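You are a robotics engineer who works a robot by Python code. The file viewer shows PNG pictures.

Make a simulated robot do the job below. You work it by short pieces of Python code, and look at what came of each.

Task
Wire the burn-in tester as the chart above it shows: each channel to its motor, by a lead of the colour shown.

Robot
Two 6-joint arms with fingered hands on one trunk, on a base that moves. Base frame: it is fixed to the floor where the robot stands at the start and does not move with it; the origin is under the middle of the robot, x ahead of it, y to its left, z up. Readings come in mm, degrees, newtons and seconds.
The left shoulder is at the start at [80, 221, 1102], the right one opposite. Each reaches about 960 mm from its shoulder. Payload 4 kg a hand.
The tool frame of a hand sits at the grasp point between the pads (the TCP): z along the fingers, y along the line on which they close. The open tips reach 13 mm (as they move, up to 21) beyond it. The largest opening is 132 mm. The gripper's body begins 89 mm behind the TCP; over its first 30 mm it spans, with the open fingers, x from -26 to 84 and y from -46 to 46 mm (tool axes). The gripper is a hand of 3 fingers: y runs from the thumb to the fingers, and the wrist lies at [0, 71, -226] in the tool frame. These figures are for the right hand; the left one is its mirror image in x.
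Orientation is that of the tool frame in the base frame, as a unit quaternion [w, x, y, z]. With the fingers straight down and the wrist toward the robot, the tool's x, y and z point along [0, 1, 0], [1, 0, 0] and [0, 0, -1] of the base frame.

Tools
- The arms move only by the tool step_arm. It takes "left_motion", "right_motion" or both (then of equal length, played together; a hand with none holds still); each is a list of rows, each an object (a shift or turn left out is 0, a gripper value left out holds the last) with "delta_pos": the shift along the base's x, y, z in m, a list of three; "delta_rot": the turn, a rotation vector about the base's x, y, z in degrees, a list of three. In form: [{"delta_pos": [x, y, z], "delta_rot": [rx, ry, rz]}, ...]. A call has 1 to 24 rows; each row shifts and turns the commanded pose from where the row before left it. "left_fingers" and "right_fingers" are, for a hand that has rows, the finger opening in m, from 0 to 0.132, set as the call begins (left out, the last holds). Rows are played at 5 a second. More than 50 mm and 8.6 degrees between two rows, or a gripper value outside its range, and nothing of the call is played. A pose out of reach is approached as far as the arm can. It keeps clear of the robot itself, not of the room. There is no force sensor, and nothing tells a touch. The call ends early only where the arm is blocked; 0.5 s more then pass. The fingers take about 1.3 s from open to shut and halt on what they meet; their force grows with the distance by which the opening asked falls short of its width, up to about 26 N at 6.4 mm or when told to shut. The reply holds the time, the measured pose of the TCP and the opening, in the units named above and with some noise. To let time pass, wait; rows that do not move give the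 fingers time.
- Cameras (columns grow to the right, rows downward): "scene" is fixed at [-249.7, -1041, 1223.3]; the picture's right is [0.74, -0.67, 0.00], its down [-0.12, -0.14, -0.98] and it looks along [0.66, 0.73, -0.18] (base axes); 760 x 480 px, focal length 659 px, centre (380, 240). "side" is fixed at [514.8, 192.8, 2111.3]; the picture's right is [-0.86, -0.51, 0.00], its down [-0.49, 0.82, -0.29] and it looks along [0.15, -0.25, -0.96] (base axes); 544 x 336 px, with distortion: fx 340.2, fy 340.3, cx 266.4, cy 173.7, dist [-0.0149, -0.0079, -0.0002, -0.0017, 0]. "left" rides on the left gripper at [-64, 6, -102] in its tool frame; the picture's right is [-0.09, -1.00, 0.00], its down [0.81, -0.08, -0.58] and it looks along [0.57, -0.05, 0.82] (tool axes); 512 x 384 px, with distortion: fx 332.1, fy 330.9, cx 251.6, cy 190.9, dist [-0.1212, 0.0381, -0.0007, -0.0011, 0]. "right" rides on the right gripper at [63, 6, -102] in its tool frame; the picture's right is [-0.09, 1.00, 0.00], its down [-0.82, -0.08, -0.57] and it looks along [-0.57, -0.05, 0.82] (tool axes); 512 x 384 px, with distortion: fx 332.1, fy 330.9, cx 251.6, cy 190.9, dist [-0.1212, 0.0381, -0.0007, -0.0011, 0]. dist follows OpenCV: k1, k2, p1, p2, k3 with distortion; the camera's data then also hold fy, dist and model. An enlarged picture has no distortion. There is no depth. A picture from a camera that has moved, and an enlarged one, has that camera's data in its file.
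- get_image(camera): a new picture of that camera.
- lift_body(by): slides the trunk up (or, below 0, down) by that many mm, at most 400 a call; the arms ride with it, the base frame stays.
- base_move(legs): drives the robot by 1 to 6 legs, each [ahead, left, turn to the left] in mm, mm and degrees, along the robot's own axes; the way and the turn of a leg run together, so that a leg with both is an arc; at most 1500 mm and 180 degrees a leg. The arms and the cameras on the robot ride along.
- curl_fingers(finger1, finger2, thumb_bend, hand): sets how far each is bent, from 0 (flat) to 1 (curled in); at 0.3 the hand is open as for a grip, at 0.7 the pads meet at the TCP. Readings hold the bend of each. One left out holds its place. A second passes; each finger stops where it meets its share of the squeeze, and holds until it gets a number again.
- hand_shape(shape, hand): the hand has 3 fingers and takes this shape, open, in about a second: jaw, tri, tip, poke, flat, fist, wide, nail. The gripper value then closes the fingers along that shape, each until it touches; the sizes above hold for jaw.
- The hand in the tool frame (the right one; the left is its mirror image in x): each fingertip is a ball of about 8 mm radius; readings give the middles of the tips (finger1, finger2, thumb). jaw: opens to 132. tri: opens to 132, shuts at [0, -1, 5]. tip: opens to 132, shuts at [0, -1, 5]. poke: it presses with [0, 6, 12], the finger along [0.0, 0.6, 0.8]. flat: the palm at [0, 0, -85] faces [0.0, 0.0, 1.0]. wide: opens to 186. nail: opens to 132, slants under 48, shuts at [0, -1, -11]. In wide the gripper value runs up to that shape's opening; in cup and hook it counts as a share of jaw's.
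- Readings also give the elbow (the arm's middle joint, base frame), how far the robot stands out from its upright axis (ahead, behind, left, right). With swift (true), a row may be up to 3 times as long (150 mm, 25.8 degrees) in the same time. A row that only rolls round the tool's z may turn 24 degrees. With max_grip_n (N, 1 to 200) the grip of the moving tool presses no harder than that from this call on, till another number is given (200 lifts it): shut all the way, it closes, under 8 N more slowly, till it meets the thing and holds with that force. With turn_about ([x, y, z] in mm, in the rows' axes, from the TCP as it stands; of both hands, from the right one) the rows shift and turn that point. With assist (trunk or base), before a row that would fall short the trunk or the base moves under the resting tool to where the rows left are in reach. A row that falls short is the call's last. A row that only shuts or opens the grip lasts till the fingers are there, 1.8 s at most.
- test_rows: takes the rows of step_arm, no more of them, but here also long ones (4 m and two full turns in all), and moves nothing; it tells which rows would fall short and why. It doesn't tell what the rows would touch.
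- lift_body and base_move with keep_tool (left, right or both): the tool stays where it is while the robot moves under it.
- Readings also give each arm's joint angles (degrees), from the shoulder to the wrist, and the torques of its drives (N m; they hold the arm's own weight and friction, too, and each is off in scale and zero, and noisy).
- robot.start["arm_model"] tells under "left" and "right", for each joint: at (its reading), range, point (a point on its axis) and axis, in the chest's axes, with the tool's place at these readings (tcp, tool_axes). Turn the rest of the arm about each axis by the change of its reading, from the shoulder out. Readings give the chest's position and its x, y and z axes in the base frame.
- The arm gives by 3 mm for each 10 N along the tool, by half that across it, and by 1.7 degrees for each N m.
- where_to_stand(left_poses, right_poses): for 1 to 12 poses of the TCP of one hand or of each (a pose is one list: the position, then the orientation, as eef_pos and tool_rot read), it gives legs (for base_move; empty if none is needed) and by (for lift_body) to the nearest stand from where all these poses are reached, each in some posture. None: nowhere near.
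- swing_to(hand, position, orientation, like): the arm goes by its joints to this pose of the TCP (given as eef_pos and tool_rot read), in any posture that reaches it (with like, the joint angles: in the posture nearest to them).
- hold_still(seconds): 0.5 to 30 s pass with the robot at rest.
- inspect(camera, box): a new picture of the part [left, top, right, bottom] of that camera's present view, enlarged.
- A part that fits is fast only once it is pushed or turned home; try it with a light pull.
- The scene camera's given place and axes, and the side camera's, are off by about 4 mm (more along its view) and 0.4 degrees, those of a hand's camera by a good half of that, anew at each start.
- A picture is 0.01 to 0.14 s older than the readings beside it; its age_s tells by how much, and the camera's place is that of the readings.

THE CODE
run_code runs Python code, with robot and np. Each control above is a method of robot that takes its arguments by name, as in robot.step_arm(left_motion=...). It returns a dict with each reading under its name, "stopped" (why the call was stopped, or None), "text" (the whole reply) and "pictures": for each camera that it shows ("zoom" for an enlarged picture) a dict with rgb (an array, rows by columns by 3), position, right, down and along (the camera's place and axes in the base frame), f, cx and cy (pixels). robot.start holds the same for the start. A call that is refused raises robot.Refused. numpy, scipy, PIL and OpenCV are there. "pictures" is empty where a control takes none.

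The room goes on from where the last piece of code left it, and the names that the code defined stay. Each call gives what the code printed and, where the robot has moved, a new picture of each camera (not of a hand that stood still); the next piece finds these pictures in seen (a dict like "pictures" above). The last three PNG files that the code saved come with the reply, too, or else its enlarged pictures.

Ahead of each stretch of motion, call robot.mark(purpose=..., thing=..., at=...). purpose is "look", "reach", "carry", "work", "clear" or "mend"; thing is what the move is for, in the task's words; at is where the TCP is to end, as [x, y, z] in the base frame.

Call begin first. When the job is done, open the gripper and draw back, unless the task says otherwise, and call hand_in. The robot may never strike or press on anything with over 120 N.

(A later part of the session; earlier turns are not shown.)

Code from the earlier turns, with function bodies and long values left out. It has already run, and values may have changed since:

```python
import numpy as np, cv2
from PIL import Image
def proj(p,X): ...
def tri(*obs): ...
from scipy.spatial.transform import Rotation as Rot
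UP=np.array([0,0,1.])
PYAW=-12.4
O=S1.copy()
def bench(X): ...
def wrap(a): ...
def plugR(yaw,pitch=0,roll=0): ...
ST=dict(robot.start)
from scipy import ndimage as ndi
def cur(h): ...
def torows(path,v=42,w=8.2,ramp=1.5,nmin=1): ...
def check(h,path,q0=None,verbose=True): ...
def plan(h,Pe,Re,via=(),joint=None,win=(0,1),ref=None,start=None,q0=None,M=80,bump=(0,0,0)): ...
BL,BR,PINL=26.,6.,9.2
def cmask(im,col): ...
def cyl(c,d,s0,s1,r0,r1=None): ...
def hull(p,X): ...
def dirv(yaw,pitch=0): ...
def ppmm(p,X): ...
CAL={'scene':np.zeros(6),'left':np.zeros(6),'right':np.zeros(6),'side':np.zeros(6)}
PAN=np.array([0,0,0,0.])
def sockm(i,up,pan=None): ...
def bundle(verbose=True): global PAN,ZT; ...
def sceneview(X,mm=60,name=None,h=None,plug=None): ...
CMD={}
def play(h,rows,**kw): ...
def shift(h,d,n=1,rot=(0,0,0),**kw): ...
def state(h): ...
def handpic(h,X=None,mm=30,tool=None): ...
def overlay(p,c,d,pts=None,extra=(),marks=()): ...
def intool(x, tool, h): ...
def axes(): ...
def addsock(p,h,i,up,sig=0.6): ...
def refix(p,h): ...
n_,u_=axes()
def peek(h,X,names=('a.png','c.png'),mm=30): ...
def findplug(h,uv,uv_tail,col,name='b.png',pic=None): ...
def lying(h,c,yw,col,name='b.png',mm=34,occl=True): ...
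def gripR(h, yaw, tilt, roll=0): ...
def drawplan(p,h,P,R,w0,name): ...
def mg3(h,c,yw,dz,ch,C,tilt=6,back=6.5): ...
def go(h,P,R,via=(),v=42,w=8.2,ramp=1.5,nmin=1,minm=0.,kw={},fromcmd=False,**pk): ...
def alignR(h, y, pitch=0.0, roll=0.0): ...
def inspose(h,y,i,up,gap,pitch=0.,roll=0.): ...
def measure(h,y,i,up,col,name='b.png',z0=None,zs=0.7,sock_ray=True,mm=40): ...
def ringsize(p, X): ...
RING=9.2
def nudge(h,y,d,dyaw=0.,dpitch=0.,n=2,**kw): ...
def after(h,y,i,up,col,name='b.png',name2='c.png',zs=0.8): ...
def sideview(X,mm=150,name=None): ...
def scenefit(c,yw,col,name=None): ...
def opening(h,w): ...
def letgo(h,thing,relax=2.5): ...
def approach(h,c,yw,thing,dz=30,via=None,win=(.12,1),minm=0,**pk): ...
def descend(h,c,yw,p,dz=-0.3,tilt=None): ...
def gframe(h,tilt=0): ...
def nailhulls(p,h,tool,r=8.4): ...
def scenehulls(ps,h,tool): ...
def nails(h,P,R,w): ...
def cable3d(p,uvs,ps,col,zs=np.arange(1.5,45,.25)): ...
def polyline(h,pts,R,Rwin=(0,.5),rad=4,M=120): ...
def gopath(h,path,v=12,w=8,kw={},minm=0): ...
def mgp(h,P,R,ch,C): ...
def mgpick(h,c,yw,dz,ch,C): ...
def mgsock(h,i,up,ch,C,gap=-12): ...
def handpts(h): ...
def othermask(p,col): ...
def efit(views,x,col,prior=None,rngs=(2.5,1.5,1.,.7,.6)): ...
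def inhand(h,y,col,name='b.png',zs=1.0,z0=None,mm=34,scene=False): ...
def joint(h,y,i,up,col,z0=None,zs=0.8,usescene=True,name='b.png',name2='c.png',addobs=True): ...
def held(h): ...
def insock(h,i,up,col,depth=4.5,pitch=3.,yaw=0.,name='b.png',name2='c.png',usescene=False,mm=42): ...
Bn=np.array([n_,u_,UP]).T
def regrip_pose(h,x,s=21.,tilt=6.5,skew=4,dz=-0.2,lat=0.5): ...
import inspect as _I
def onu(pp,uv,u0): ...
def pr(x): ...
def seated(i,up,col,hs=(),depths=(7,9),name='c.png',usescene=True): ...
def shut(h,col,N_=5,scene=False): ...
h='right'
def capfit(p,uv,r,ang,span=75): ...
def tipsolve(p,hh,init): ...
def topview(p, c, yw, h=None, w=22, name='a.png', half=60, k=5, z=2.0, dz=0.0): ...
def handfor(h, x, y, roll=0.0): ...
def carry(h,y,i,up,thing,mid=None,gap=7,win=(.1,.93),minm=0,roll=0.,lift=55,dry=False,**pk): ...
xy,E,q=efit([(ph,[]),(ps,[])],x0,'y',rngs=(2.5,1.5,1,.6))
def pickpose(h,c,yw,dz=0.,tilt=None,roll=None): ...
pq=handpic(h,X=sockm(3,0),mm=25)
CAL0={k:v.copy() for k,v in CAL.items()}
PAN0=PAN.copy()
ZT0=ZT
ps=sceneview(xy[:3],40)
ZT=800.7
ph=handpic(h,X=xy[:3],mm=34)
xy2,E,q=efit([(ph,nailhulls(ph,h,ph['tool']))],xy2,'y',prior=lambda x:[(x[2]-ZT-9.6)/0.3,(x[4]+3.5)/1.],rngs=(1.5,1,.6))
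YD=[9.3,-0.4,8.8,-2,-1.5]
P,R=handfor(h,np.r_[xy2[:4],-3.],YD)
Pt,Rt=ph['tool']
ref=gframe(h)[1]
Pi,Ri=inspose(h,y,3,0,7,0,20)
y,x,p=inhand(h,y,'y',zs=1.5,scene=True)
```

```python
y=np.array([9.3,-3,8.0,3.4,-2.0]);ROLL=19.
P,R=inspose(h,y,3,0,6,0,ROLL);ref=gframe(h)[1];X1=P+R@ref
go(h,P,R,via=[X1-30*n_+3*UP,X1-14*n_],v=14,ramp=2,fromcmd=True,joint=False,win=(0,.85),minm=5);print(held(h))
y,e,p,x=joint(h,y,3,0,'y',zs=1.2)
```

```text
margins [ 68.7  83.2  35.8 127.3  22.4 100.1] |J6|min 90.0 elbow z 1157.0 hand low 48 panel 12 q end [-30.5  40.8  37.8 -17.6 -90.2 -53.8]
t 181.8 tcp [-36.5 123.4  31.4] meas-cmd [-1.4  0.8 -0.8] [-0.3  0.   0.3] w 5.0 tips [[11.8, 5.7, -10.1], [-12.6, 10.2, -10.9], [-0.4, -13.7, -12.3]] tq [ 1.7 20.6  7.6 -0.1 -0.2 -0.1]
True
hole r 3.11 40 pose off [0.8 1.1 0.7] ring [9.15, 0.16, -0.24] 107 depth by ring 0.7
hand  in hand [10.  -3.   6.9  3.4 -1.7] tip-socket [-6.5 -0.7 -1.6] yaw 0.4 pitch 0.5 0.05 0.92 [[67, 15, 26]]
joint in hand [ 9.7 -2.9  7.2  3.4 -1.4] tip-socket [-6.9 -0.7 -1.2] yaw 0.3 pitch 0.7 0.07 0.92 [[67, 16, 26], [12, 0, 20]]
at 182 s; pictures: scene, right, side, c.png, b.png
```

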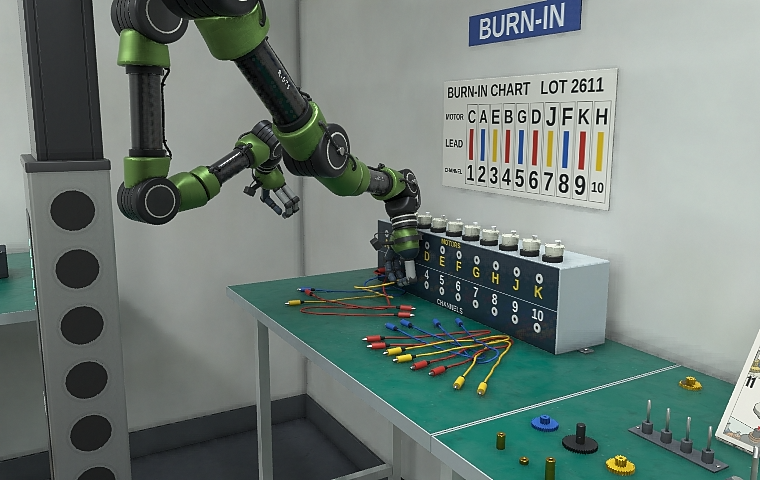

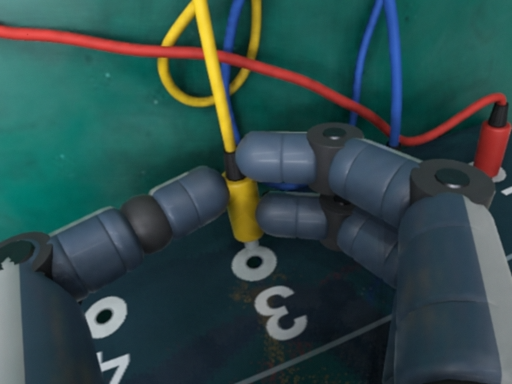

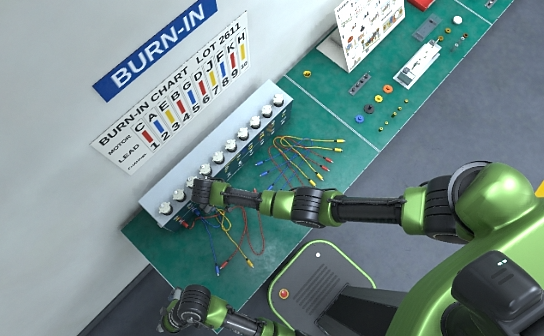

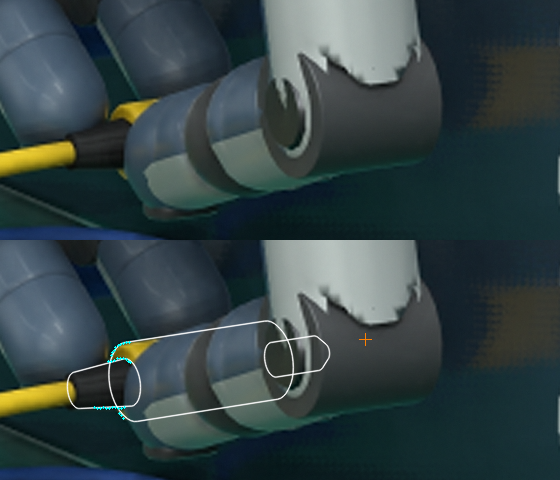

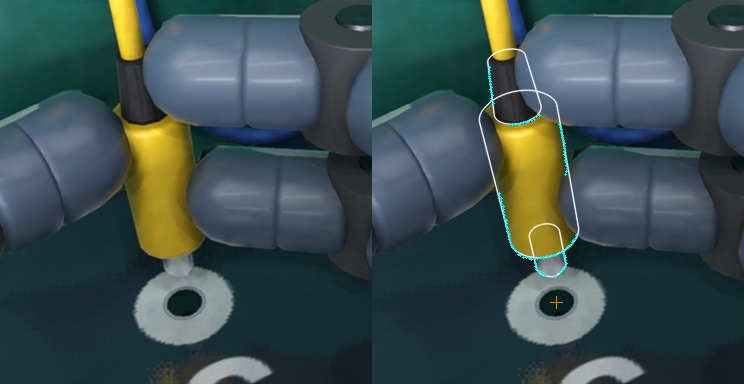

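```python
nudge(h,y,[-e[0]-2.0,-e[1],-e[2]+0.2],n=2);state(h)
y,e,p,x=joint(h,y,3,0,'y',zs=1.2)
```

```text
t 182.6 tcp [-31.8 123.2  32.7] meas-cmd [-1.5 -0.1 -0.9] [-0.3  0.   0.3] w 5.0 tips [[11.8, 5.7, -10.1], [-12.6, 10.2, -10.9], [-0.4, -13.7, -12.3]] tq [ 1.6 20.6  7.7 -0.1 -0.2 -0.1]
hole r 3.25 27 pose off [-0.6  0.6 -0.8] ring [9.17, 0.2, -0.11] 89 depth by ring 0.4
hand  in hand [10.1 -3.   6.7  3.4 -1.4] tip-socket [-1.1 -0.4 -0.8] yaw 0.3 pitch 0.6 0.04 0.97 [[67, 21, 27]]
joint in hand [ 9.8 -2.9  7.   3.4 -1. ] tip-socket [-1.5 -0.3 -0.3] yaw 0.2 pitch 1.0 0.05 0.97 [[67, 22, 27], [13, 0, 20]]
at 183 s; pictures: scene, right, side, c.png, b.png
```

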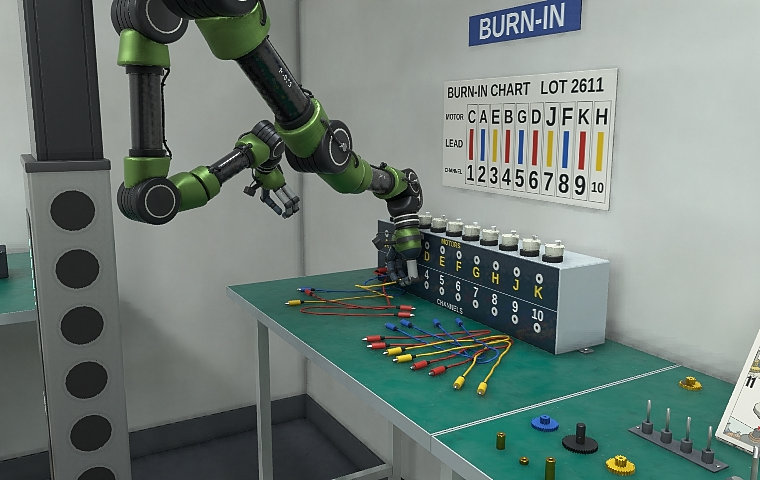

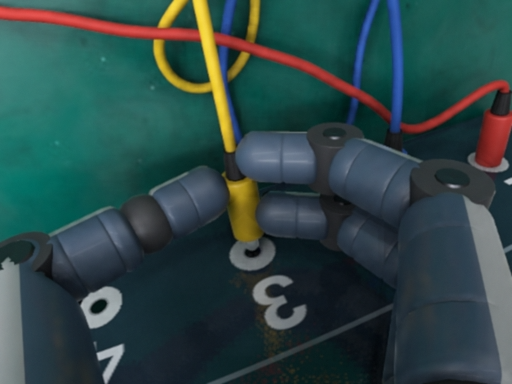

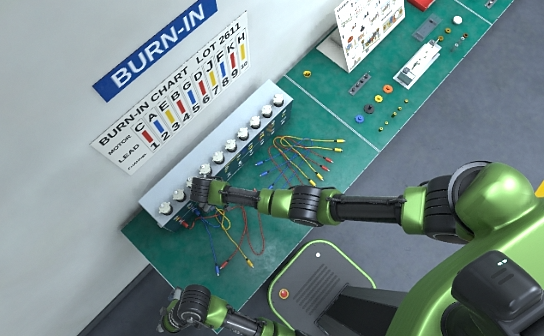

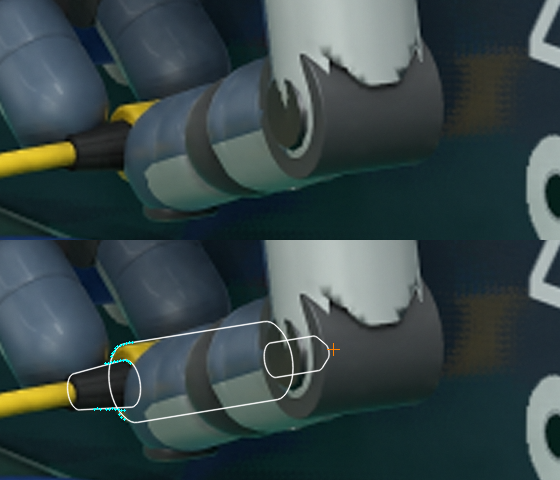

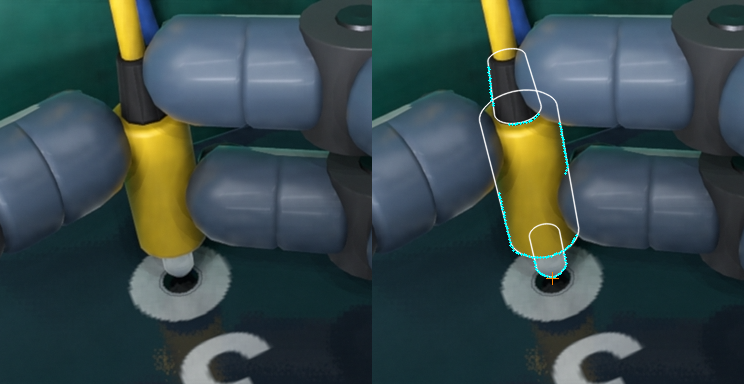

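```python
robot.mark(purpose='work',thing='yellow plug into channel 3',at=(cur(h)[0]+10*n_).round().tolist())
shift(h,8*n_+0.3*u_+1.0*UP,3,max_grip_n=7);state(h)
x,e,p=insock(h,3,0,'y',depth=[2,4,6],pitch=1,yaw=0)
```

```text
t 183.8 tcp [-24.6 124.   33.3] meas-cmd [-2.3  0.4 -1.3] [-0.2  0.1 -0.1] w 4.7 tips [[11.6, 5.3, -10.1], [-11.6, 8.9, -11.0], [-0.3, -14.1, -13.5]] tq [ 2.8 22.9  8.4 -0.6  0.6  0.3]
face-socket [-3.5  0.6 -0.3] yaw -0.8 pitch 4.1 in hand [ 8.8 -3.4  4.7  3.9  2.1] 0.04 0.99 [[44, 0, 33]] ring [8.7 1.4 2.4] 54 off [ 0. -0.  0.]
at 184 s; pictures: scene, right, side, b.png, c.png
```

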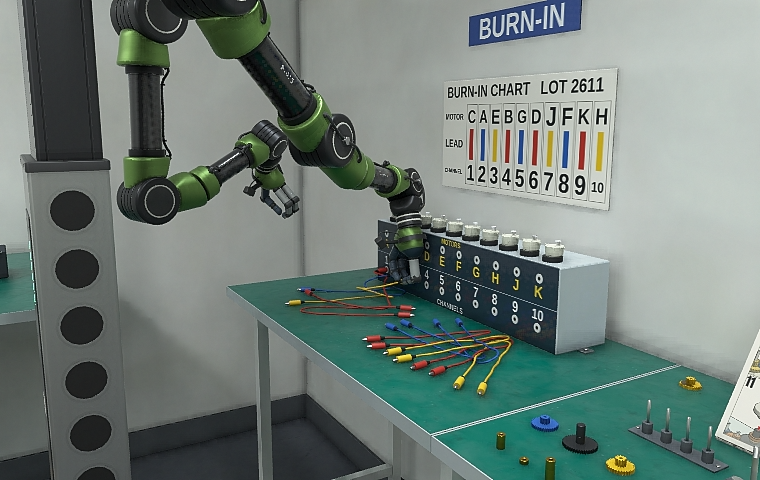

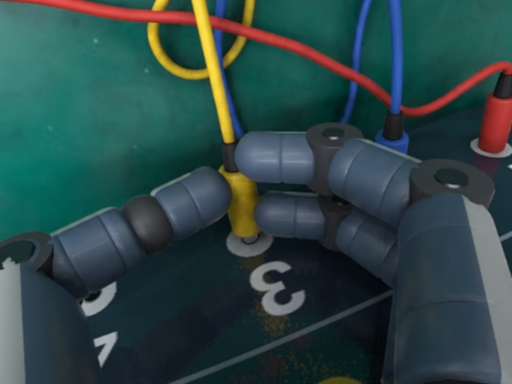

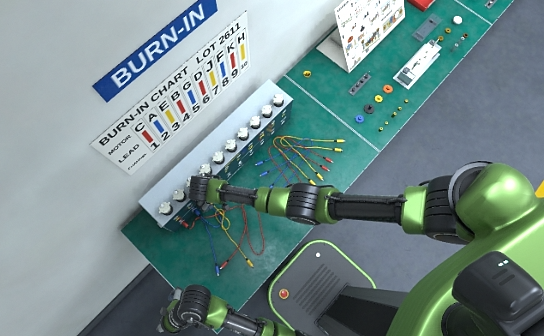

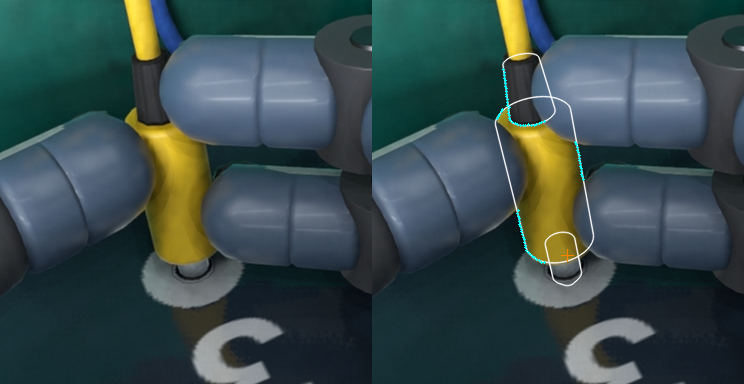

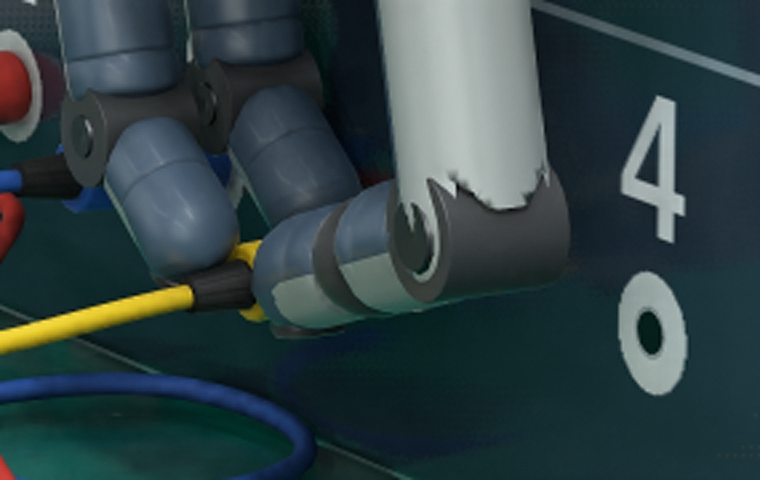

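```python
def ringalign(p,S,rng=4.5):
    n_,u_=axes();rgb=cv2.GaussianBlur(p['rgb'].astype(np.float32),(0,0),0.8);g=rgb.min(2);A=np.linspace(0,2*np.pi,72,endpoint=False)
    cs=np.cos(A)[:,None]*u_+np.sin(A)[:,None]*UP;X0=S+0.45*n_
    def val(Y,r):
        uv=proj(p,Y+r*cs);return ndi.map_coordinates(g,[uv[:,1]-.5,uv[:,0]-.5],order=1,mode='nearest')
    def sc(a,b,dr):
        Y=X0+a*u_+b*UP;i=val(Y,RING-dr);o=val(Y,RING+dr);return np.clip((i-o)/(i+o+20),0,.45).sum()
    gr=np.arange(-rng,rng+.01,.5);v=np.array([[sc(a,b,.7) for b in gr] for a in gr]);i,j=np.unravel_index(v.argmax(),v.shape);a0,b0=gr[i],gr[j]
    gr=np.arange(-.6,.61,.1);v=np.array([[sc(a0+a,b0+b,.25) for b in gr] for a in gr]);v=ndi.gaussian_filter(v,1,mode='nearest');i,j=np.unravel_index(v.argmax(),v.shape)
    X=X0+(a0+gr[i])*u_+(b0+gr[j])*UP;o=p['position'];d=(X-o)/np.linalg.norm(X-o);off=X-X0;off-=d*(off@d)
    return off,float(v.max())
def cableend(p,x,col,rng=6.):
    # picture point of the centre of the boot's end, from where the lead's colour stops
    d=dirv(x[3],x[4]);X=x[:3]-d*(BL/2+9);k=ppmm(p,X);uv0=proj(p,X);t=proj(p,X+d)-uv0;t/=np.linalg.norm(t);nn=np.array([-t[1],t[0]])
    a=np.arange(-rng-7,rng+.01,.1);b=np.arange(-rng-2,rng+2.01,.1)
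    q=uv0+k*(a[:,None,None]*t+b[None,:,None]*nn);m=ndi.map_coordinates(cmask(p['rgb'],col).astype(np.float32),[q[...,1]-.5,q[...,0]-.5],order=1)>.5
    lab,nl=ndi.label(m);bestc=None
    for l in range(1,nl+1):
        mm=lab==l;rows=np.where(mm.sum(1)>15)[0]
        if len(rows)<25 or rows[0]>12: continue
        last=rows[-1];sel=rows[(rows<last-14)&(rows>last-50)];w=mm[sel].sum(1)*.1;sel=sel[(w>2.6)&(w<5.4)]
        if len(sel)<8: continue
        cb=np.array([b[mm[r]].mean() for r in sel]);pf=np.polyfit(a[sel],cb,1)
        v=(X-p['position']);v/=np.linalg.norm(v);ae=a[last]-1.85*abs(v@d);be=np.polyval(pf,ae)
        if bestc is None or np.hypot(ae,be)<bestc[0]: bestc=(np.hypot(ae,be),uv0+k*(ae*t+be*nn))
    return None if bestc is None or bestc[0]>rng+1 else bestc[1]
def insock(h,i,up,col,depth=4.5,pitch=2.,yaw=0.,name='b.png',mm=42):
    n_,u_=axes();S=sockm(i,up);Bn=np.array([n_,u_,UP]).T
    p=handpic(h,X=S-20*n_,mm=mm);off,sc=ringalign(p,S)
    if sc<4: print('RING NOT SEEN',sc);off=off*0
    p['position']=p['position']-off;p['tool']=(p['tool'][0]-off,p['tool'][1]);occ=nailhulls(p,h,p['tool'],8.2)
    views=[(p,occ+[hull(p,cyl(S,n_,-2,12,3.6))])];ps=sceneview(S-22*n_,40)
    d=dirv(PYAW+PAN[3]+yaw,pitch);x0=np.r_[S-d*(BL/2+PINL-np.mean(depth)),PYAW+PAN[3]+yaw,pitch]
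    us=cableend(ps,x0,col);uh=cableend(p,x0,col);Xe=None
    if us is not None and uh is not None:
        Xe,rr=tri((p,*uh),(ps,*us));v=S-Xe;L=np.linalg.norm(v)
        print('boot end',((Xe-S)@Bn).round(1),rr,'-> gap %.1f yaw %.1f pitch %.1f'%(L-35,np.degrees(np.arctan2(-(v@u_),v@n_)),np.degrees(np.arcsin(v[2]/L))))
        if max(rr)>1.2: Xe=None;us=None
    else: print('boot end not found',us,uh)
    def pr(x):
        d=dirv(x[3],x[4]);X=x[:3]+d*((S-x[:3])@n_)/(d@n_)-S;r=[X@u_/0.4,X[2]/0.25]
        if us is not None: Y=x[:3]-d*(BL/2+9);r+=list((proj(ps,Y)-us)/ppmm(ps,Y)/0.22)
        return r
    res=[];starts=[]
    if Xe is not None: starts.append(np.r_[Xe+v/L*(BL/2+9),np.degrees(np.arctan2(v[1],v[0])),np.degrees(np.arcsin(v[2]/L))])
    else:
        for dp in ([depth] if np.isscalar(depth) else depth): starts.append(np.r_[S-d*(BL/2+PINL-dp),PYAW+PAN[3]+yaw,pitch])
    for x in starts:
        try: x,E,q=efit(views,x,col,prior=pr,rngs=(2,1.3,.9,.6));res.append((sum(q['n'][0])*q['inl'],x,E,q))
        except ValueError: pass
    _,x,E,q=max(res,key=lambda t:t[0]);e=(x[:3]+dirv(x[3],x[4])*BL/2-S)@Bn
    print('face-socket',e,'yaw %.1f pitch %.1f'%(wrap(x[3]-PYAW-PAN[3]),x[4]),'in hand',intool(x,p['tool'],h),q['med'],q['inl'],q['n'],'ring %.0f'%sc,'off',off@Bn)
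    if name:
        a=overlay(p,x[:3],dirv(x[3],x[4]),E[0],marks=[proj(p,S)]+([uh] if uh is not None else []))[:,110:-110]
        b=overlay(ps,x[:3],dirv(x[3],x[4]),None,marks=[us] if us is not None else [])[48:432,170:570]
        Image.fromarray(np.hstack([p['rgb'][:,110:-110],a,b])).save(name)
    return x,e,p
x,e,p=insock(h,3,0,'y',depth=[3,5],pitch=2)
```

```text
boot end [-41.5  -1.   -2.8] [0.3, 0.3] -> gap 6.6 yaw -1.4 pitch 3.9
face-socket [-6.4 -0.2 -0.4] yaw -1.4 pitch 4.0 in hand [ 7.1 -3.4  5.7  3.4  2.2] 0.12 0.68 [[43, 0, 32]] ring 16 off [1.2 1.1 1. ]
at 184 s; pictures: b.png
```

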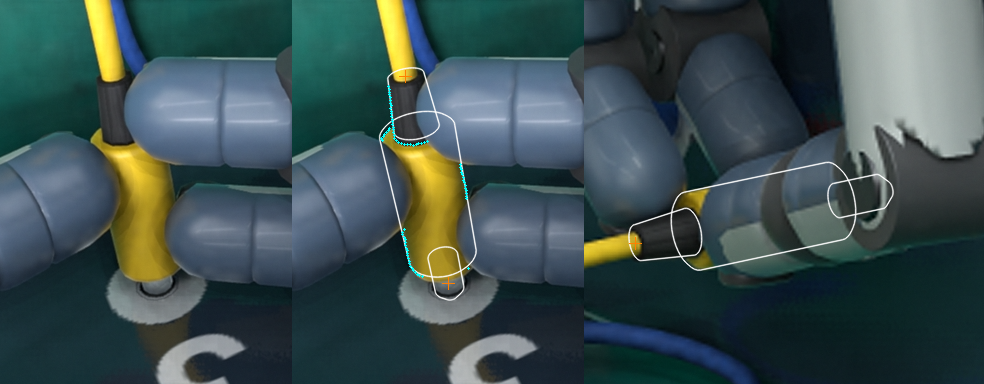

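```python
def regrip(h,x,p,i,up,roll=0.,droop=2.5,tilt=8.,w=16,xin=8.6,zin=12.0,skew=3.,dry=False):
    n_,u_=axes();S=sockm(i,up);m=1 if h=='left' else -1
    d=dirv(x[3],x[4]);L=np.linalg.norm(S-x[:3]);pit=x[4]+droop;x2=np.r_[S-0.3*UP-dirv(x[3],pit)*L,x[3],pit]
    P,R=handfor(h,x2,[xin,0.4*m,zin,skew*m,-tilt],roll)
    # the arm is under load now: go by the commanded pose, shifted by what the picture says of its error
    Pt,Rt=p['tool'];Pc,Rc=cur(h);bias=(Pt-Pc)*0.5
    path=plan(h,P-bias,R,start=CMD[h],ref=np.array([0,0,-11.]),joint=False);check(h,path)
    rows=torows(path,v=10,w=6,ramp=1,nmin=2)
    if dry: print(bias,len(rows));return
    play(h,rows,**opening(h,w));state(h);return x2
x2=regrip(h,x,p,3,0,roll=17)
x,e,p=insock(h,3,0,'y',depth=[2.7],pitch=7)
```

```text
margins [ 73.6  80.3  30.4 136.4  27.8 118.6] |J6|min 84.0 elbow z 1139.0 hand low 41 panel -1 q end [-33.4  32.7  49.  -27.6 -84.2 -49.3]
t 185.2 tcp [-24.2 127.8  22.8] meas-cmd [-1.3  2.8 -0.4] [-0.2  0.3  0. ] w 15.2 tips [[12.0, 16.0, -10.5], [-12.1, 16.2, -11.2], [0.4, -17.1, -12.2]] tq [ 0.9 17.8  8.6 -0.3  0.   0. ]
boot end not found [224.1 303.3] None
face-socket [-6.3 -0.  -0.4] yaw -0.5 pitch 6.1 in hand [ 9.4 -0.1 13.5 -2.4 -8.4] 0.08 0.82 [[112, 0, 51]] ring 18 off [ 0.   1.6 -0.4]
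at 185 s; pictures: scene, right, side, b.png
```

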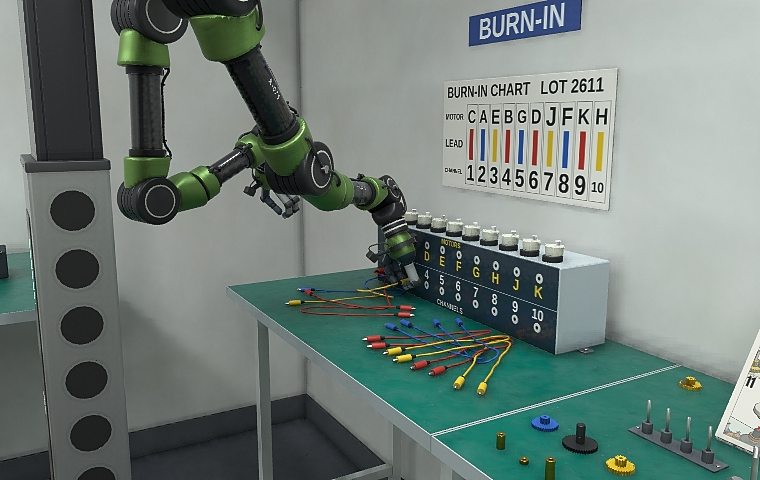

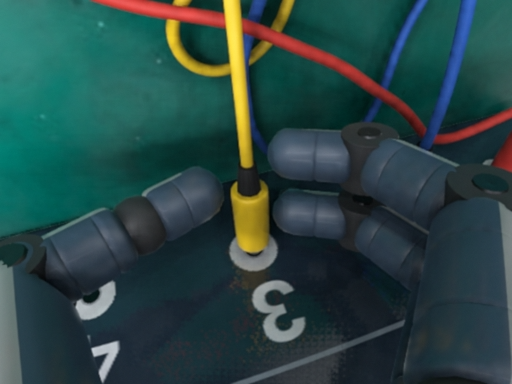

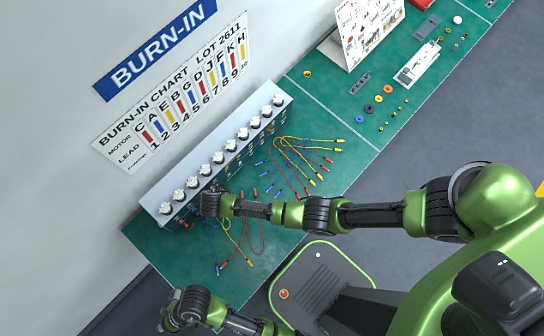

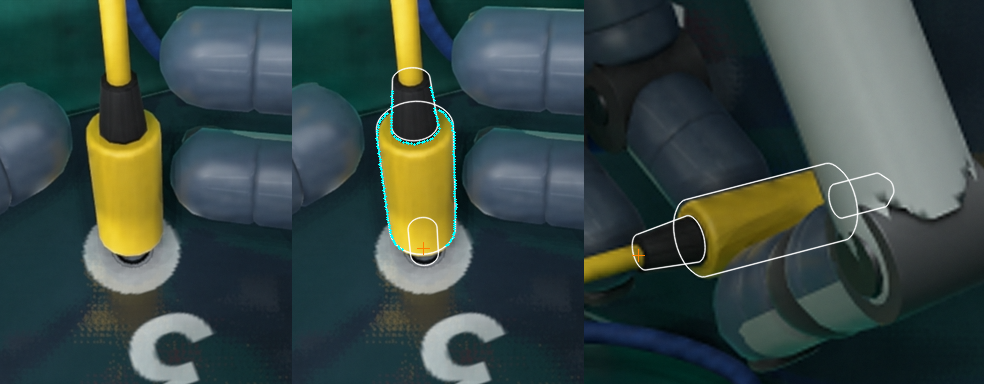

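```python
src=_I.getsource(insock).replace("X=S-20*n_,mm=mm","X=S-25*n_,mm=mm").replace("mm=42","mm=47");exec(src)
def closeon(h,x,p,xin=8.6,zin=11.8,N_=15):
    m=1 if h=='left' else -1;y=intool(x,p['tool'],h);G=p['tool'][1]@gframe(h)[0]
    dv=G@(y[:3]-np.array([xin,0.4*m,zin]));print('shift',dv@Bn)
    shift(h,dv,1,max_grip_n=N_,**opening(h,0));state(h)
closeon(h,x,p)
x,e,p=insock(h,3,0,'y',depth=[2.7],pitch=6)
```

```text
shift [0.4 0.2 1.9]
t 186.0 tcp [-24.3 126.4  23.8] meas-cmd [-1.8  1.2 -1.3] [-0.2  0.2 -0.1] w 5.1 tips [[12.2, 8.0, -10.3], [-11.7, 12.3, -10.0], [-0.1, -13.7, -11.3]] tq [ 1.9 17.7  8.6 -0.3 -0.1  0. ]
boot end [-44.5   1.9   1.9] [0.9, 0.9] -> gap 9.5 yaw 2.5 pitch -2.4
face-socket [-8.9  0.5  0.6] yaw 2.7 pitch -2.9 in hand [  8.3  -0.6  14.8  -1.8 -17.9] 0.09 0.96 [[61, 0, 40]] ring 18 off [0.1 0.3 0.1]
at 186 s; pictures: scene, right, side, b.png
```

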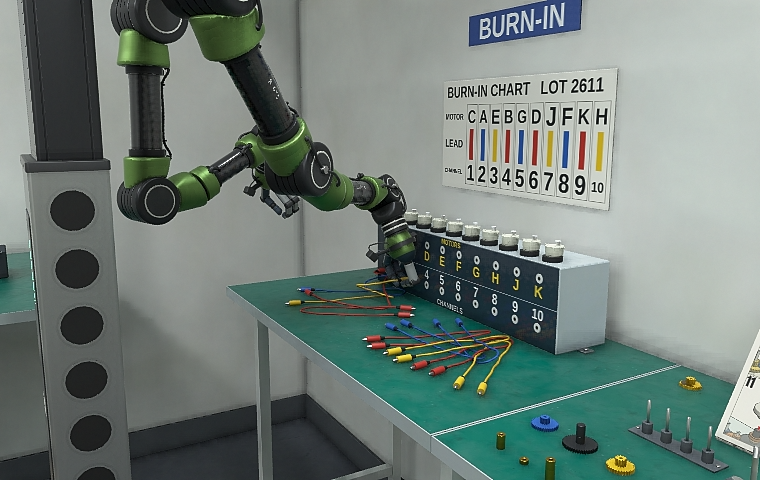

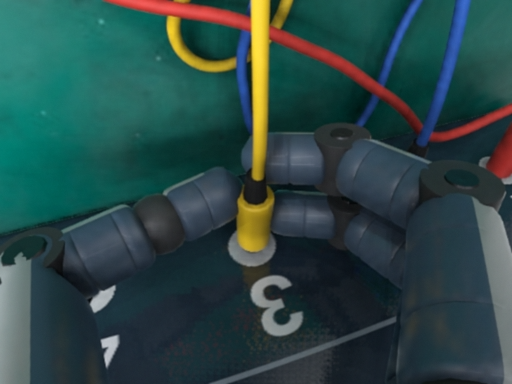

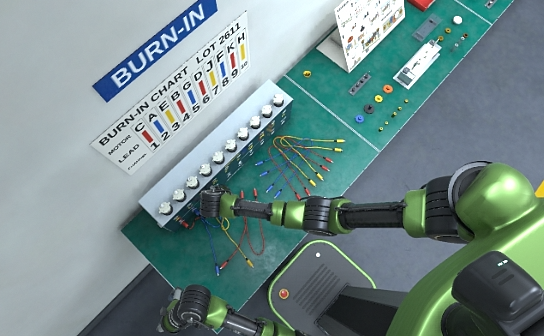

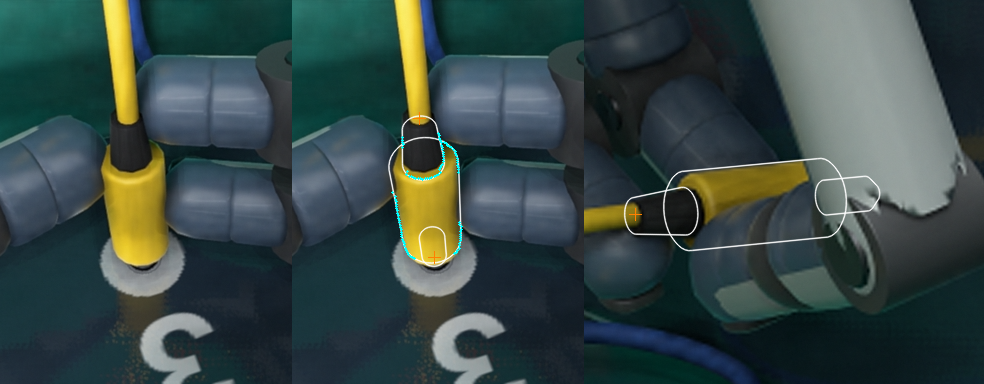

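```python
def press(h,x,p,i,up,over=4.,lift=0.8,pitch=0.5,N_=None,n=3,first=1.5):
    n_,u_=axes();S=sockm(i,up);Bn=np.array([n_,u_,UP]).T;d=dirv(x[3],x[4])
    gap=-(x[:3]+d*BL/2-S)@n_;piv=x[:3]+d*((S-x[:3])@n_)/(d@n_)
    Q=Rot.from_rotvec(UP*-wrap(x[3]-PYAW-PAN[3])+u_*(pitch-x[4]),degrees=True);t=piv-p['tool'][0]
    d0=t-Q.apply(t)+(S-piv)*0.6+first*n_;rest=(gap-first+over)*n_+lift*UP
    rows=[{'delta_pos':list(d0/1000),'delta_rot':list(Q.as_rotvec(degrees=True))}]+[{'delta_pos':list(rest/n/1000)}]*n
    play(h,rows,**({} if N_ is None else {'max_grip_n':N_}));state(h)
press(h,x,p,3,0,over=3.5,lift=0.,pitch=0.5)
x,e,p=insock(h,3,0,'y',depth=[6,9],pitch=0)
```

```text
t 188.1 tcp [-14.5 124.8  19.6] meas-cmd [-5.5  1.  -3.9] [-0.6  0.1  0.3] w 0.3 tips [[11.9, 2.4, -14.1], [-12.0, 10.6, -9.2], [-0.5, -6.0, -15.7]] tq [ 5.  24.9 11.5 -1.7  1.   0.8]
boot end not found None None
face-socket [-4.7 -1.   1.1] yaw -7.4 pitch -11.5 in hand [  5.8   3.2  21.2 -13.6 -27.2] 0.03 0.97 [[29, 0, 2]] ring 15 off [-0.1  1.8 -0.6]
at 188 s; pictures: scene, right, side, b.png
```

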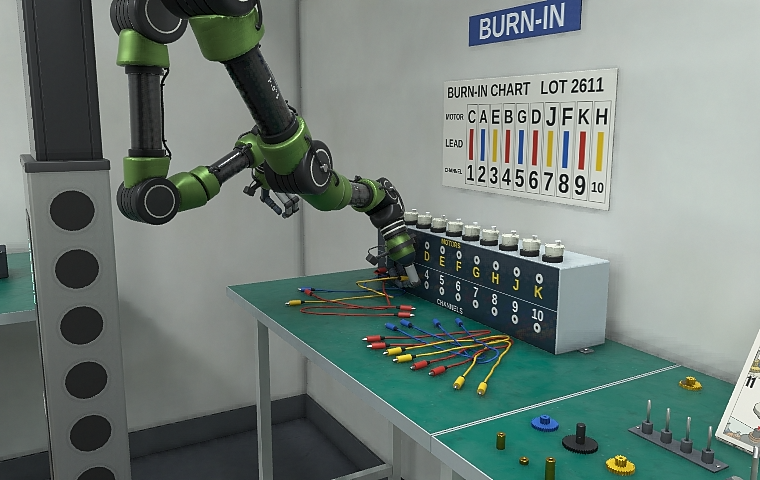

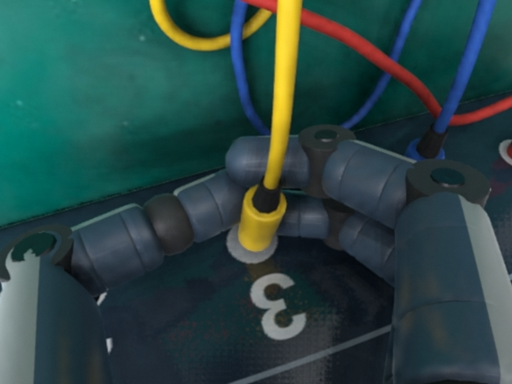

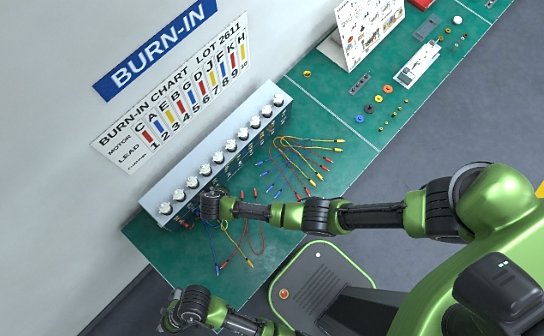

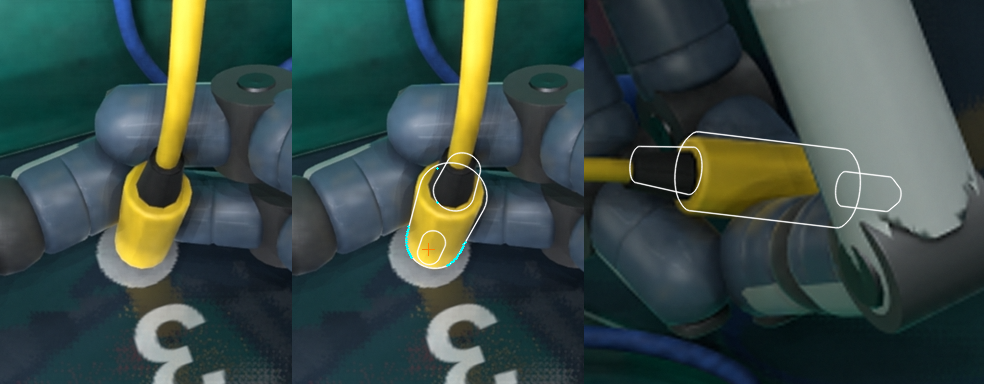

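```python
Sx=sockm(3,0);dd=dirv(PYAW+PAN[3]-1,3.);xt=np.r_[Sx-dd*(13+6.),PYAW+PAN[3]-1,3.]
P,R=handfor(h,xt,[8.3,-0.4,9.9,-3,-6],17)
robot.mark(purpose='mend',thing='yellow plug in channel 3',at=P.round().tolist())
Pc,Rc=CMD[h];print((P-Pc)@Bn,(P-cur(h)[0])@Bn)
P=P+np.array([1.3,-1.5,0.8])@Bn.T*0.6
Q=Rot.from_matrix(R@Rc.T).as_rotvec(degrees=True);d1=-7.5*n_-1.5*UP;d2=P-Pc-d1
play(h,[{'delta_pos':list(d1/1000)},{'delta_pos':list(d2/2000),'delta_rot':list(Q/2)},{'delta_pos':list(d2/2000),'delta_rot':list(Q/2)}],**opening(h,18));state(h)
x,e,p=insock(h,3,0,'y',depth=[2,4],pitch=3)
```

```text
[-14.7   1.2   3.8] [-9.2  0.3  7.7]
t 189.4 tcp [-23.7 126.5  27.4] meas-cmd [-0.7  2.3 -0.3] [-0.1  0.2 -0. ] w 20.0 tips [[12.1, 19.5, -10.3], [-12.0, 16.5, -10.7], [0.0, -17.9, -12.4]] tq [ 1.7 19.5  7.6 -0.1 -0.3 -0.1]
boot end not found None [254.7 142.2]
face-socket [-6.5 -0.5  1.2] yaw -1.4 pitch -8.6 in hand [  7.2   0.6  14.1  -7.  -16.7] 0.07 1.0 [[106, 0, 48]] ring 18 off [0.5 2.1 0.1]
at 189 s; pictures: scene, right, side, b.png
```

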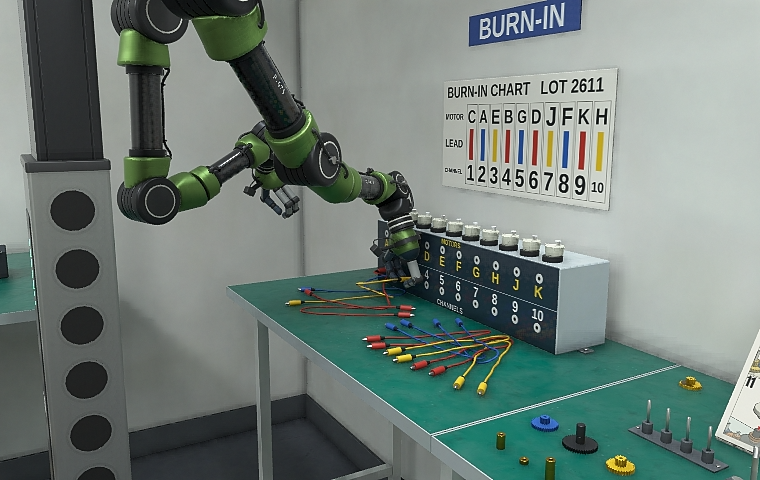

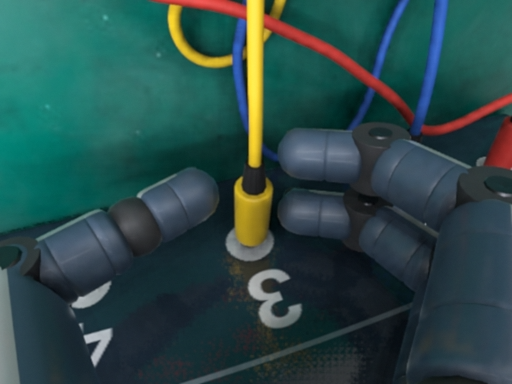

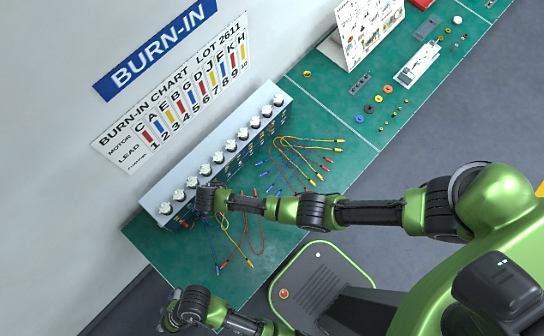

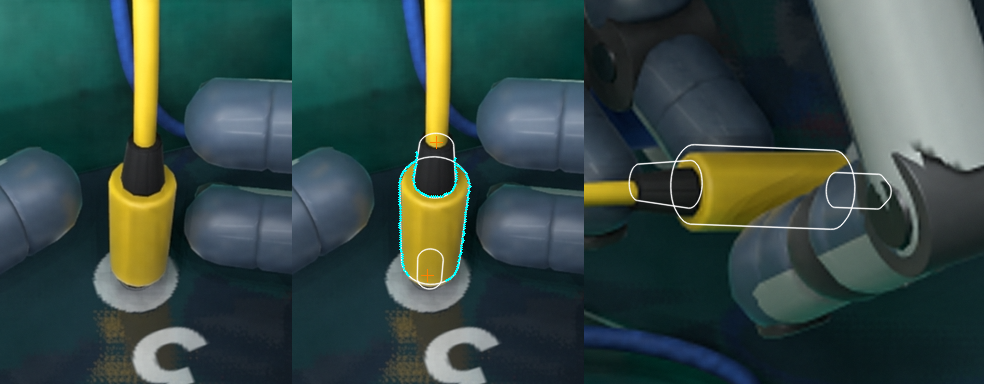

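```python
def insock(h,i,up,col,depth=(2.5,5,8),pitch=(2.,),yaw=0.,name='b.png',mm=47):
    n_,u_=axes();S=sockm(i,up);Bn=np.array([n_,u_,UP]).T
    p=handpic(h,X=S-25*n_,mm=mm);off,sc=ringalign(p,S)
    if sc<4: print('RING NOT SEEN',sc);off=off*0
    p['position']=p['position']-off;p['tool']=(p['tool'][0]-off,p['tool'][1]);occ=nailhulls(p,h,p['tool'],8.2)
    views=[(p,occ+[hull(p,cyl(S,n_,-2,12,3.6))])];ps=sceneview(S-22*n_,40);us=uh=Xe=None;cand=[]
    mk=lambda dp,pt,yw:np.r_[S-dirv(PYAW+PAN[3]+yw,pt)*(BL/2+PINL-dp),PYAW+PAN[3]+yw,pt]
    p0=float(np.mean(pitch))
    for pt in (p0,p0+7,p0-7,p0+14):
        x0=mk(np.mean(depth),pt,yaw);a=cableend(ps,x0,col);b=cableend(p,x0,col)
        if us is None: us=a
        if uh is None: uh=b
        if us is not None and uh is not None: break
    if us is not None and uh is not None:
        Xe,rr=tri((p,*uh),(ps,*us));v=S-Xe;L=np.linalg.norm(v)
        print('boot end',((Xe-S)@Bn).round(1),rr,'-> gap %.1f yaw %.1f pitch %.1f'%(L-LEND,np.degrees(np.arctan2(-(v@u_),v@n_)),np.degrees(np.arcsin(v[2]/L))))
        if max(rr)>1.2: Xe=None;us=None
    else: print('boot end not found',us,uh)
    def pr(x):
        d=dirv(x[3],x[4]);X=x[:3]+d*((S-x[:3])@n_)/(d@n_)-S;r=[X@u_/0.4,X[2]/0.25]
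        if us is not None: Y=x[:3]-d*(LEND-BL/2);r+=list((proj(ps,Y)-us)/ppmm(ps,Y)/0.22)
        return r
    res=[]
    starts=[np.r_[Xe+v/L*(LEND-BL/2),np.degrees(np.arctan2(v[1],v[0])),np.degrees(np.arcsin(v[2]/L))]] if Xe is not None else [mk(dp,pt,yaw) for dp in np.atleast_1d(depth) for pt in np.atleast_1d(pitch)]
    for x in starts:
        try: x,E,q=efit(views,x,col,prior=pr,rngs=(2,1.3,.9,.6));res.append((sum(q['n'][0])*q['inl'],x,E,q))
        except ValueError: pass
    _,x,E,q=max(res,key=lambda t:t[0]);e=(x[:3]+dirv(x[3],x[4])*BL/2-S)@Bn;y=intool(x,p['tool'],h)
    ft=np.array(ST[h+'_fingertips']);m=1 if h=='left' else -1
    print('face-socket',e,'yaw %.1f pitch %.1f'%(wrap(x[3]-PYAW-PAN[3]),x[4]),'in hand',y,'axis over tips',np.array([y[2]+(m*t[0]-y[0])*np.tan(np.radians(y[4]))+t[2] for t in ft]),q['med'],q['inl'],q['n'],'ring %.0f'%sc,'off',off@Bn)
    if name:
        a=overlay(p,x[:3],dirv(x[3],x[4]),E[0],marks=[proj(p,S)]+([uh] if uh is not None else []))[:,110:-110]
        b=overlay(ps,x[:3],dirv(x[3],x[4]),None,marks=[us] if us is not None else [])[48:432,170:570]
        Image.fromarray(np.hstack([p['rgb'][:,110:-110],a,b])).save(name)
    return x,e,p
LEND=35.3
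x,e,p=insock(h,3,0,'y',depth=[3.5],pitch=-7,name='a.png')
def closeon(h,x,p,xin=8.5,zin=9.2,tilt=None,skew=None,roll=None,N_=14,n=1):
    m=1 if h=='left' else -1;y=intool(x,p['tool'],h);Pt,Rt=p['tool']
    yd=[xin,0.4*m,zin,y[3] if skew is None else skew*m,y[4] if tilt is None else -tilt]
    if roll is None:
        Rp=Rt@gframe(h)[0]@plugR(y[3],y[4]);roll=Rot.from_matrix(Rp).as_euler('ZYX',degrees=True)[2]
    P,R=handfor(h,x,yd,roll);rot=Rot.from_matrix(R@Rt.T).as_rotvec(degrees=True);print('shift',(P-Pt)@Bn,rot)
    if np.linalg.norm(P-Pt)>2.2 or np.linalg.norm(rot)>3:
        shift(h,P-Pt,2,rot);shift(h,[0,0,0],1,max_grip_n=N_,**opening(h,0))
    else: shift(h,P-Pt,1,rot,max_grip_n=N_,**opening(h,0))
    state(h)
```

```text
boot end [-41.6  -1.8   5.1] [0.4, 0.4] -> gap 6.6 yaw -2.5 pitch -6.9
face-socket [-6.2 -0.4  1.2] yaw -2.2 pitch -6.7 in hand [  7.3   0.6  13.6  -7.2 -14.7] axis over tips [8.4 1.7 3.1] 0.14 0.86 [[108, 0, 50]] ring 18 off [0.5 2.  0.1]
at 189 s; pictures: a.png
```

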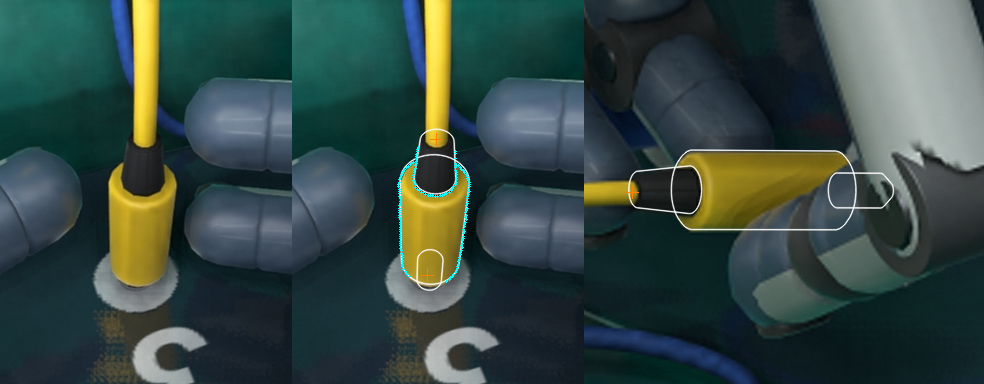

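```python
closeon(h,x,p,tilt=8.5,skew=4)
x,e,p=insock(h,3,0,'y',depth=[3],pitch=-6)
```

```text
shift [-3.   0.   5.2] [ 2.2  6.5 -1.2]
t 192.5 tcp [-26.3 126.   32.2] meas-cmd [-0.3  1.7 -0.7] [0.  0.  0.1] w 5.9 tips [[12.1, 10.6, -10.7], [-11.8, 11.1, -10.8], [0.4, -11.5, -12.9]] tq [ 0.8 19.2  8.   0.1 -0.6 -0.2]
boot end [-41.9  -1.6   5.7] [0.2, 0.2] -> gap 7.0 yaw -2.2 pitch -7.7
face-socket [-6.3 -0.7  1.1] yaw -2.3 pitch -7.4 in hand [10.3 -0.7  8.6 -4.4 -9.2] axis over tips [ 1.5 -2.4 -2.6] 0.1 0.93 [[51, 0, 37]] ring 17 off [-0.1  0.8 -0.2]
at 192 s; pictures: scene, right, side, b.png
```

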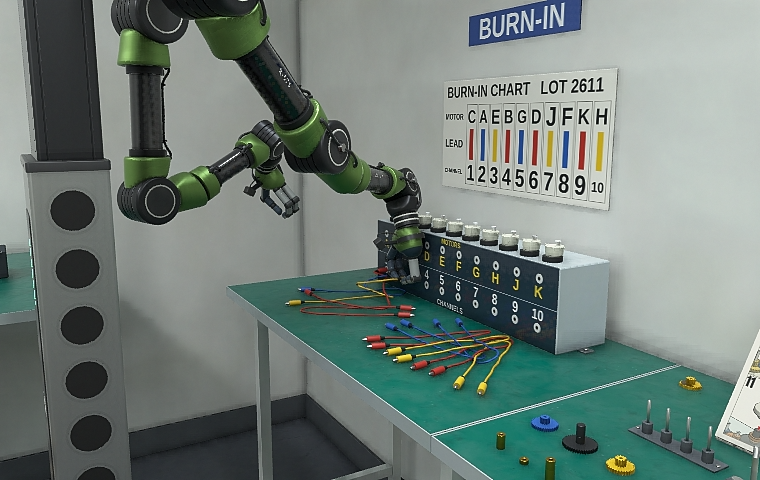

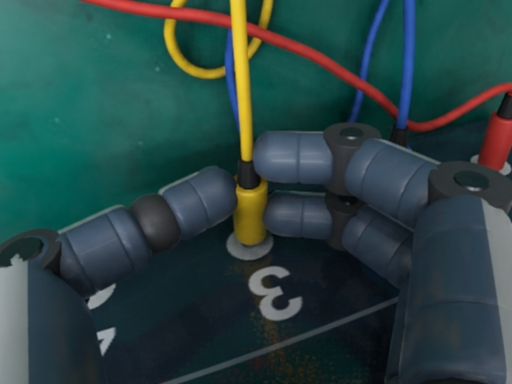

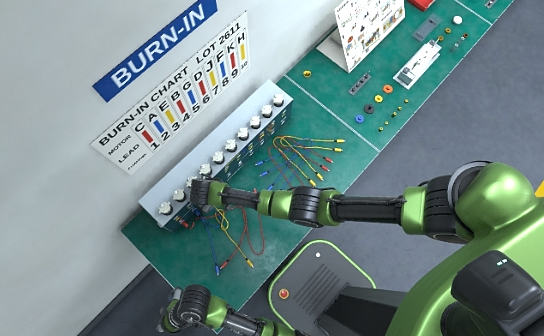

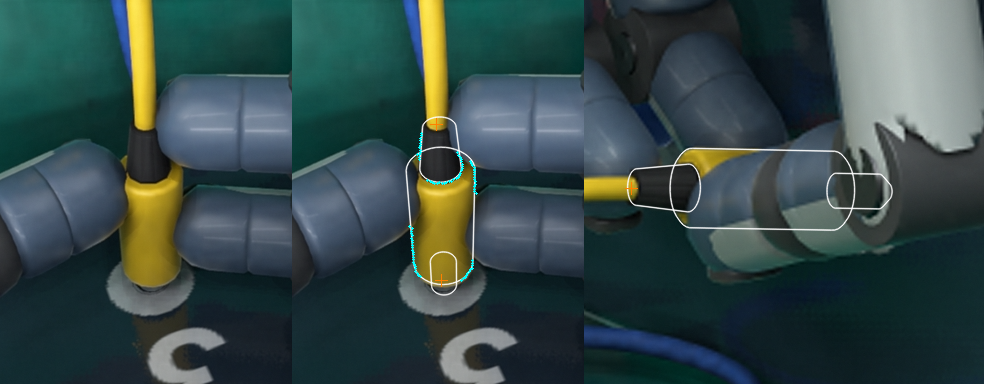

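```python
robot.mark(purpose='work',thing='yellow plug into channel 3',at=(cur(h)[0]+7*n_).round().tolist())
press(h,x,p,3,0,over=3.8,lift=1.0,pitch=0.,first=0.8)
x,e,p=insock(h,3,0,'y',depth=[6,9],pitch=0)
```

```text
t 193.8 tcp [-20.9 127.7  28.5] meas-cmd [-5.9  2.  -1.6] [-0.2 -0.   0.1] w 6.0 tips [[12.1, 10.6, -10.7], [-12.7, 12.2, -10.9], [0.4, -11.5, -12.9]] tq [ 3.8 23.4  9.8 -1.1  1.1  0.7]
boot end [-37.1   0.6   0.7] [0.4, 0.4] -> gap 1.8 yaw 0.9 pitch -1.0
face-socket [-1.6 -0.1  0.2] yaw 0.7 pitch -0.5 in hand [  8.2  -0.2   9.9  -3.9 -10. ] axis over tips [ 2.7 -1.8 -1.5] 0.09 0.77 [[50, 0, 36]] ring 15 off [1.1 1.6 1. ]
at 194 s; pictures: scene, right, side, b.png
```

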